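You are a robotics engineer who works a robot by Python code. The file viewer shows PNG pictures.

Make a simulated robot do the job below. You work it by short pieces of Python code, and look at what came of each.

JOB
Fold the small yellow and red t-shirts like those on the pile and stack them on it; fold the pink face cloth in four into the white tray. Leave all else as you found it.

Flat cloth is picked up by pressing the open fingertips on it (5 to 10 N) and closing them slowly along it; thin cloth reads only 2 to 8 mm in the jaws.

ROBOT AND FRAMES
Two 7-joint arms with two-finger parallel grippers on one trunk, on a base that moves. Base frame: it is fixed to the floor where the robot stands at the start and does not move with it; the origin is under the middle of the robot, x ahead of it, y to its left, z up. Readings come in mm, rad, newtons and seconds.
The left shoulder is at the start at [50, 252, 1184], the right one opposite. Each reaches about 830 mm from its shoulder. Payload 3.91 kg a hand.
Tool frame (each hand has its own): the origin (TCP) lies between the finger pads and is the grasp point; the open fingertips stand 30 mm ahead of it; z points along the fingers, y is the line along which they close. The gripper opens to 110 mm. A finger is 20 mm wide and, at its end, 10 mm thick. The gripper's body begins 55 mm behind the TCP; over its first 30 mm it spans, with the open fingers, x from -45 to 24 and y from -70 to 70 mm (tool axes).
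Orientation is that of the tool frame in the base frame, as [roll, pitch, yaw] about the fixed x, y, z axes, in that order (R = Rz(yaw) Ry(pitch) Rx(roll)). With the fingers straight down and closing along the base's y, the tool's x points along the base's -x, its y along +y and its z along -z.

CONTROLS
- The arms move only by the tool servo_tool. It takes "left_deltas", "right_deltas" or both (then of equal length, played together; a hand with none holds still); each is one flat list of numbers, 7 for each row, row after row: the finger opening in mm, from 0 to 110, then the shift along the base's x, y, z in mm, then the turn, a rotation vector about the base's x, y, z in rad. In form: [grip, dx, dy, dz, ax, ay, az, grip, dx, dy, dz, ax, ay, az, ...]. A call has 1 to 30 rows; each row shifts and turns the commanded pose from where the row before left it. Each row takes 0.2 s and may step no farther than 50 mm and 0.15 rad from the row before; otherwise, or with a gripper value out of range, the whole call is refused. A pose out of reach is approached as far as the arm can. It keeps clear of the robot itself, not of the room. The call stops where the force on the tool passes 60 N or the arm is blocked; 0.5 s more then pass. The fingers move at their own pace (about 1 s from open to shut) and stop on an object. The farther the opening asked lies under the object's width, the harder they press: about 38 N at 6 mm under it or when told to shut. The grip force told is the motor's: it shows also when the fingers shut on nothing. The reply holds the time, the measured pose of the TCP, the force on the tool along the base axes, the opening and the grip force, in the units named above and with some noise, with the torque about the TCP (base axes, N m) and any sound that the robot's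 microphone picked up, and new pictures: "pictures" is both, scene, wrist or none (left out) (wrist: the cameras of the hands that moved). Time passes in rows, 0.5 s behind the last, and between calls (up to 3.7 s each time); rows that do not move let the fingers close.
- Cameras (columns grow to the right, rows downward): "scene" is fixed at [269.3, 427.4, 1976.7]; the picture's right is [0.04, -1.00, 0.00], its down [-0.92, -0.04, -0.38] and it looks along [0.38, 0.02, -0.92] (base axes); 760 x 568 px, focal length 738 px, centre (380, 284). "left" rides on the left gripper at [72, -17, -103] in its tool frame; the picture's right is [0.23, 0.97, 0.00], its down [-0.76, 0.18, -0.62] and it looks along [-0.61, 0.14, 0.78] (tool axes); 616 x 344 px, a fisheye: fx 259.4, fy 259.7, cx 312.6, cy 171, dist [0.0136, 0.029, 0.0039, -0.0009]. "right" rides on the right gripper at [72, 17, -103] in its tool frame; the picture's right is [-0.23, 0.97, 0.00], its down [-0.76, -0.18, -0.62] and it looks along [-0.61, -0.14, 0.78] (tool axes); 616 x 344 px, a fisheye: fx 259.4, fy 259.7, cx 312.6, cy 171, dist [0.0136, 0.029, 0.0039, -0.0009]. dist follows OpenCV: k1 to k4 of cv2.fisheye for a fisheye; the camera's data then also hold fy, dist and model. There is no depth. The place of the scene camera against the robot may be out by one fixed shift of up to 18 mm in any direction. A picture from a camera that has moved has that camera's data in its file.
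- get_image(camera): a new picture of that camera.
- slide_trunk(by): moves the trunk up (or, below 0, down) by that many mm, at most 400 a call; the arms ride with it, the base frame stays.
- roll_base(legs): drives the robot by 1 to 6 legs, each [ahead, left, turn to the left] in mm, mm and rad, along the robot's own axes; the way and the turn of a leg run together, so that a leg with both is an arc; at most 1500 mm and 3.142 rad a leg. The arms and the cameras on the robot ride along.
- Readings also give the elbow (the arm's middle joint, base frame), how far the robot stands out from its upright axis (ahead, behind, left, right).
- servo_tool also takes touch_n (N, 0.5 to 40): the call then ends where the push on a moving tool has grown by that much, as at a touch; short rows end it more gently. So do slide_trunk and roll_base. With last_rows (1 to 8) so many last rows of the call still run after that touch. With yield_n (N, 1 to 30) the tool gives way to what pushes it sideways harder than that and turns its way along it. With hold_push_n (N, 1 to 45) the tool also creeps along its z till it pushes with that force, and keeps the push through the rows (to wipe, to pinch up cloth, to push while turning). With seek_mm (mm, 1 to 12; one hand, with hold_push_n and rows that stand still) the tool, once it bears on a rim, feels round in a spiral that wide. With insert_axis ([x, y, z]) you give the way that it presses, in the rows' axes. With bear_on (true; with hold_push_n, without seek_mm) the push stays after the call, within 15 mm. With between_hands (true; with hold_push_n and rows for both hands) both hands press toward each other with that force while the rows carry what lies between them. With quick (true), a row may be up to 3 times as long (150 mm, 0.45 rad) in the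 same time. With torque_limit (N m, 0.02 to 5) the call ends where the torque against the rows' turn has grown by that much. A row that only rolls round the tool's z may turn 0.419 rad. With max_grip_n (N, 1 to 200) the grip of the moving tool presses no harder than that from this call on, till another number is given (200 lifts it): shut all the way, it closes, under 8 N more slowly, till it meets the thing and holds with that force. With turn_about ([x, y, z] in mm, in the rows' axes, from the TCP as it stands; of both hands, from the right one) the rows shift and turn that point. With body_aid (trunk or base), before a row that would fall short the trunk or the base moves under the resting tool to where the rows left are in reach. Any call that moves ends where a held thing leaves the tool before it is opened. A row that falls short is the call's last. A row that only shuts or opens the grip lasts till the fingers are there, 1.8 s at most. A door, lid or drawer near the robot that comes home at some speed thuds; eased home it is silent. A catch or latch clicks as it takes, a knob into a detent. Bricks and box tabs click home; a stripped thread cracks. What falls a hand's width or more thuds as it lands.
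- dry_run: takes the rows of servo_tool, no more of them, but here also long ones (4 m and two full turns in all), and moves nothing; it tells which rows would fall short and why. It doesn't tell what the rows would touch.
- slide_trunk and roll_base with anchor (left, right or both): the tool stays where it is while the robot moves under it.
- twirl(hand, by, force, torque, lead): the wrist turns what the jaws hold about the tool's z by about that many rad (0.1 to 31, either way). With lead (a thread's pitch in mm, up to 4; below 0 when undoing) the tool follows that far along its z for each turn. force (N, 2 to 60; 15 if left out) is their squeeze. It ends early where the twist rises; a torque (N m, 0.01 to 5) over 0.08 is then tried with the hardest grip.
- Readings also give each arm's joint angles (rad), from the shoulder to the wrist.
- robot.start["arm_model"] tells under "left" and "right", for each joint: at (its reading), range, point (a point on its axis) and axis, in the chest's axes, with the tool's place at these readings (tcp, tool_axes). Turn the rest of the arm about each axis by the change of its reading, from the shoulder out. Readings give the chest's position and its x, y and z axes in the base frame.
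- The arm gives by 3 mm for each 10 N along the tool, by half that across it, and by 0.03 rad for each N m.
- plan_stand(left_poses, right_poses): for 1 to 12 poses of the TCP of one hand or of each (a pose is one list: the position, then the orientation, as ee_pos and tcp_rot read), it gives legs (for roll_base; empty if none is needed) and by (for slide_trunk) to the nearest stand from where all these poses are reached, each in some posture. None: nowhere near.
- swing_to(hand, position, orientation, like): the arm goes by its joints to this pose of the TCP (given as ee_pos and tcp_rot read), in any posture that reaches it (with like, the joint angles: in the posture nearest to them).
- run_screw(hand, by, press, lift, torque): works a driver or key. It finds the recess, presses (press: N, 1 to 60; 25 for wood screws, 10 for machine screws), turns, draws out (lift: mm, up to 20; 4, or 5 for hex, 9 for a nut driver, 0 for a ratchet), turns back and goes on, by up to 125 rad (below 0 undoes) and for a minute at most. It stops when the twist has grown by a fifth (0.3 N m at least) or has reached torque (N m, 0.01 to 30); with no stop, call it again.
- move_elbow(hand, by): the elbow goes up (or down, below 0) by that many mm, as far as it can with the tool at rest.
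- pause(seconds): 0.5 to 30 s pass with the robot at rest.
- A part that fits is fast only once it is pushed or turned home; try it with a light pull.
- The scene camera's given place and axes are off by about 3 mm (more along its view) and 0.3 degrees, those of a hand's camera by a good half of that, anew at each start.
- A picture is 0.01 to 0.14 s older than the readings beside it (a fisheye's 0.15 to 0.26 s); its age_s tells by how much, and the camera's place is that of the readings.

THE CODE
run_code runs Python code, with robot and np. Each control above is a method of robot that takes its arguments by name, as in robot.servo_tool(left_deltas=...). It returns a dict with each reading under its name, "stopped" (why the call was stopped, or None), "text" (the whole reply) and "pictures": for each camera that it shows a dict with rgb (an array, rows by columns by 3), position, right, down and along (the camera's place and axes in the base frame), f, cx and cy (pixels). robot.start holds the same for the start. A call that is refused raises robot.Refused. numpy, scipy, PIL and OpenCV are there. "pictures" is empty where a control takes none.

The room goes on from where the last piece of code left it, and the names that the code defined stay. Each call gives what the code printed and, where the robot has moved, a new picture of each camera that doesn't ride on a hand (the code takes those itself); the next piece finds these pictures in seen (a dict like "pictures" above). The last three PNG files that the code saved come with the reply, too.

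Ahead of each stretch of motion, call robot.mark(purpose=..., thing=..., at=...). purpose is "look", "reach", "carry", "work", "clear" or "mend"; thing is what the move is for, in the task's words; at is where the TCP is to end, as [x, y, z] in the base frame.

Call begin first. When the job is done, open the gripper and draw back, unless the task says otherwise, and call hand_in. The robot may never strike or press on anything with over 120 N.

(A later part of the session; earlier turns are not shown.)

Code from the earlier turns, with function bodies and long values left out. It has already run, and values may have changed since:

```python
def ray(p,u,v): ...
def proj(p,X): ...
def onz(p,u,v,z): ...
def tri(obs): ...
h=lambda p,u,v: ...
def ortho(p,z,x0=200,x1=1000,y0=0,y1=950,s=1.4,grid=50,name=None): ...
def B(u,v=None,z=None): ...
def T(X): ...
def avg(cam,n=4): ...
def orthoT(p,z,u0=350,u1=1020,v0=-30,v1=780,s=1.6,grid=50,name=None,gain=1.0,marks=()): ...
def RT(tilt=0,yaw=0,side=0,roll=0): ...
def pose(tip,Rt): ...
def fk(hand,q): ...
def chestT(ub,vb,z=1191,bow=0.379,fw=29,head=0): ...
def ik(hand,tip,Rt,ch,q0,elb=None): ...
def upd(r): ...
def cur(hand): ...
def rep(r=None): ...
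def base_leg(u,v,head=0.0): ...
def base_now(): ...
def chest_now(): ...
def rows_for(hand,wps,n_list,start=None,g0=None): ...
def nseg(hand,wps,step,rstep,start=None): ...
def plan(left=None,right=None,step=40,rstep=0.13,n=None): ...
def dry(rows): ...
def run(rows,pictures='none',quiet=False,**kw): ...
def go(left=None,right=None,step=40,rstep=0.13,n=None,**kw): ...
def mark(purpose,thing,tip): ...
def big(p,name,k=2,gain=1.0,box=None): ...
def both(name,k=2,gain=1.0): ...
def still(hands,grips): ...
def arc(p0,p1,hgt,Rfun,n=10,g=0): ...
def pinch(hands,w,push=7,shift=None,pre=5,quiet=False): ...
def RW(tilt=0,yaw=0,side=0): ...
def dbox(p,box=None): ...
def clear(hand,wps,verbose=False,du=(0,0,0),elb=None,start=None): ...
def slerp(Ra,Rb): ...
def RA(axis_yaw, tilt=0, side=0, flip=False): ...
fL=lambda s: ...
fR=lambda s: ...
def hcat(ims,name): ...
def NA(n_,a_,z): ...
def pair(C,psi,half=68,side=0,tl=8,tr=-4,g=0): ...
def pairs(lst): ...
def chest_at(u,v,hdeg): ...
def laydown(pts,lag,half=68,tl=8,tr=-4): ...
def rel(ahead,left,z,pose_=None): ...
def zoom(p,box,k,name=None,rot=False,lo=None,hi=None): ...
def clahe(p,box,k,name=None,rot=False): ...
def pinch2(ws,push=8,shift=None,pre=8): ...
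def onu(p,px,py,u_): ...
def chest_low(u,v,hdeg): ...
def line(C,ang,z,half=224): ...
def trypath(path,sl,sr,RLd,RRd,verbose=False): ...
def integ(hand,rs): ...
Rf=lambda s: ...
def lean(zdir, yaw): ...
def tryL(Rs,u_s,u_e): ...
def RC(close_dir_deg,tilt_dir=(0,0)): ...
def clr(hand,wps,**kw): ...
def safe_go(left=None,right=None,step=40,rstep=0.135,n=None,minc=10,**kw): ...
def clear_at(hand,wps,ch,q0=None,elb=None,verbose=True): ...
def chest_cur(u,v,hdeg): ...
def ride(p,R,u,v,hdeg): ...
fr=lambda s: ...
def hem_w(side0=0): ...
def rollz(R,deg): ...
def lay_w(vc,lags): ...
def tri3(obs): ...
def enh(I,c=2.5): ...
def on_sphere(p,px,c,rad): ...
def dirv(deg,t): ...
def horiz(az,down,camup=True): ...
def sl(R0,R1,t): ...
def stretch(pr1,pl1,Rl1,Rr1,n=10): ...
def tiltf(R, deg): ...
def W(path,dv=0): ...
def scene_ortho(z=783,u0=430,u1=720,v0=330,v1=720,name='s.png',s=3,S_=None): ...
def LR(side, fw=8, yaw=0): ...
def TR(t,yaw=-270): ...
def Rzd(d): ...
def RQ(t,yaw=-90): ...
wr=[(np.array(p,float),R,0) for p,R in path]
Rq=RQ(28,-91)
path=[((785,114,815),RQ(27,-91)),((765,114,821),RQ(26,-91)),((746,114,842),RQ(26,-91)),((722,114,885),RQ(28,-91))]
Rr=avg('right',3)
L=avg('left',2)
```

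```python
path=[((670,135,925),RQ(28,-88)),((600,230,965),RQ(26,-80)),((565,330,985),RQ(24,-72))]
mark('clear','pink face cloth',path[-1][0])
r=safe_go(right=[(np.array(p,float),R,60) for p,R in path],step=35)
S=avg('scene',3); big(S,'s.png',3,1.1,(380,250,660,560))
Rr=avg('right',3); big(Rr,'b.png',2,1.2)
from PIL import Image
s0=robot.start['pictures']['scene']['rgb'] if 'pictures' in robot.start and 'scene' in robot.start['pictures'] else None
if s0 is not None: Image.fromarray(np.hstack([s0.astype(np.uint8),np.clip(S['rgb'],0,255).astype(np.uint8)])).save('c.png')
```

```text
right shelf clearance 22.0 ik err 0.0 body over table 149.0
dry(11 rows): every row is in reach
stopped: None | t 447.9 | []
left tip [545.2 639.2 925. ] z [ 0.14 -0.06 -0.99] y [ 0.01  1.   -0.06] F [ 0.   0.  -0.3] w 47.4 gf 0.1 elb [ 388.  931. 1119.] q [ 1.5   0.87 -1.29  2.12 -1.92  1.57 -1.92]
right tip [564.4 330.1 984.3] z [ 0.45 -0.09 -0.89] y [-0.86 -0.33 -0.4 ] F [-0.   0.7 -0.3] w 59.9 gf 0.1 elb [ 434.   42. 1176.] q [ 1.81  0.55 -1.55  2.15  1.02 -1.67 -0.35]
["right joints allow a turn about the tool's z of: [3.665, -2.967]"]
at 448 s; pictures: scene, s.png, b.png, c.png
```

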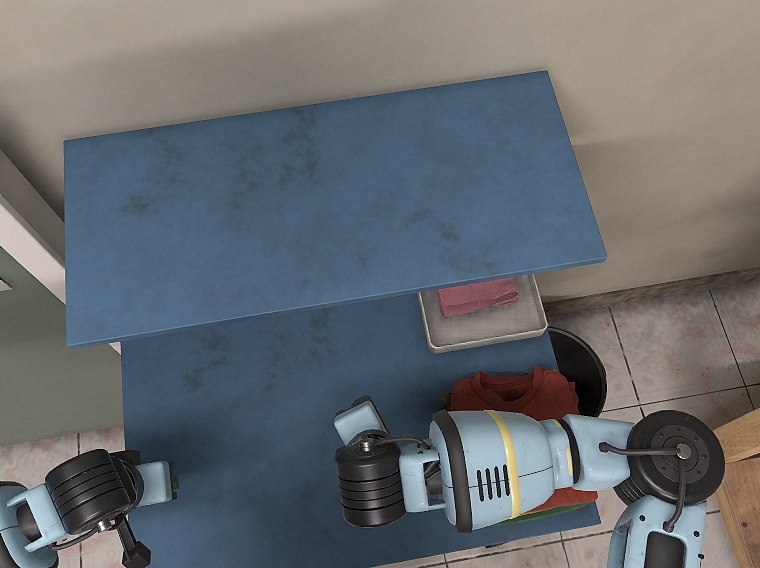

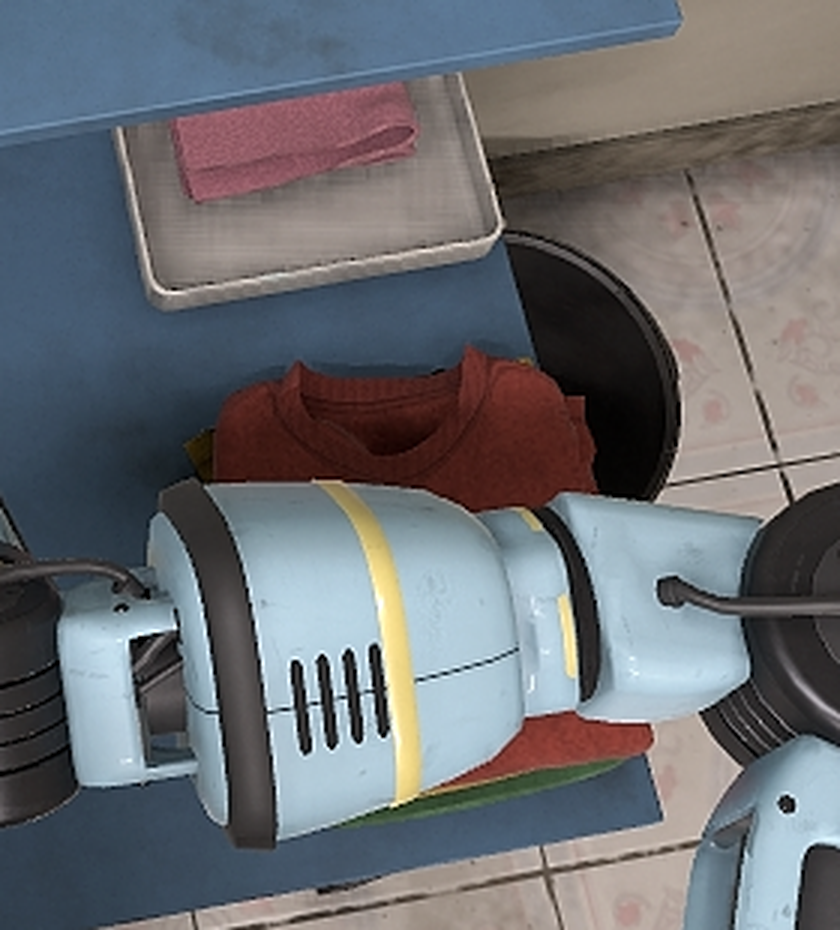

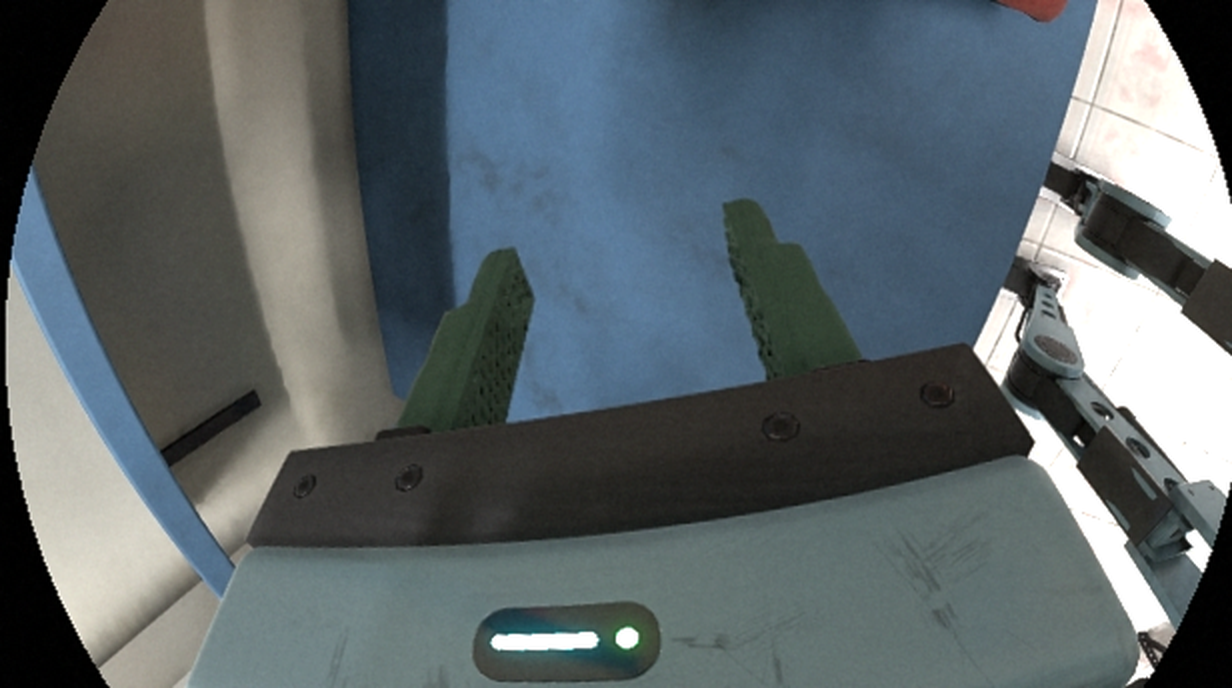

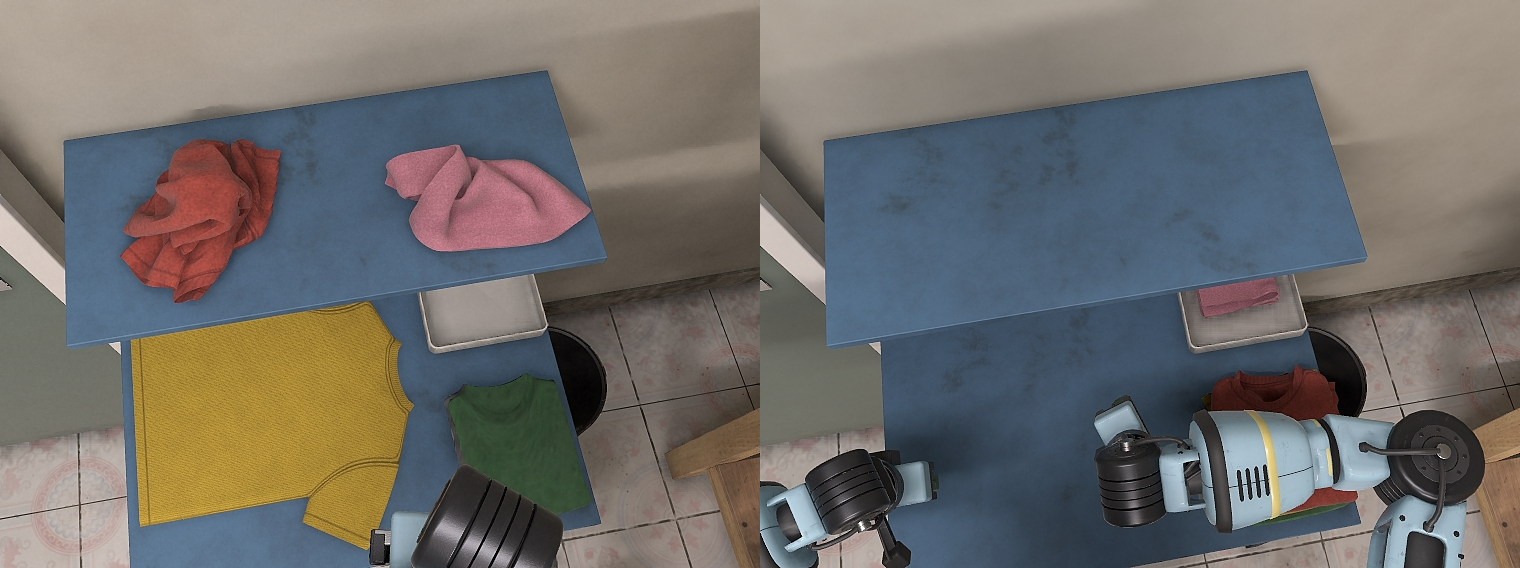

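Request:
hand_in()

```text
Handed in.
```

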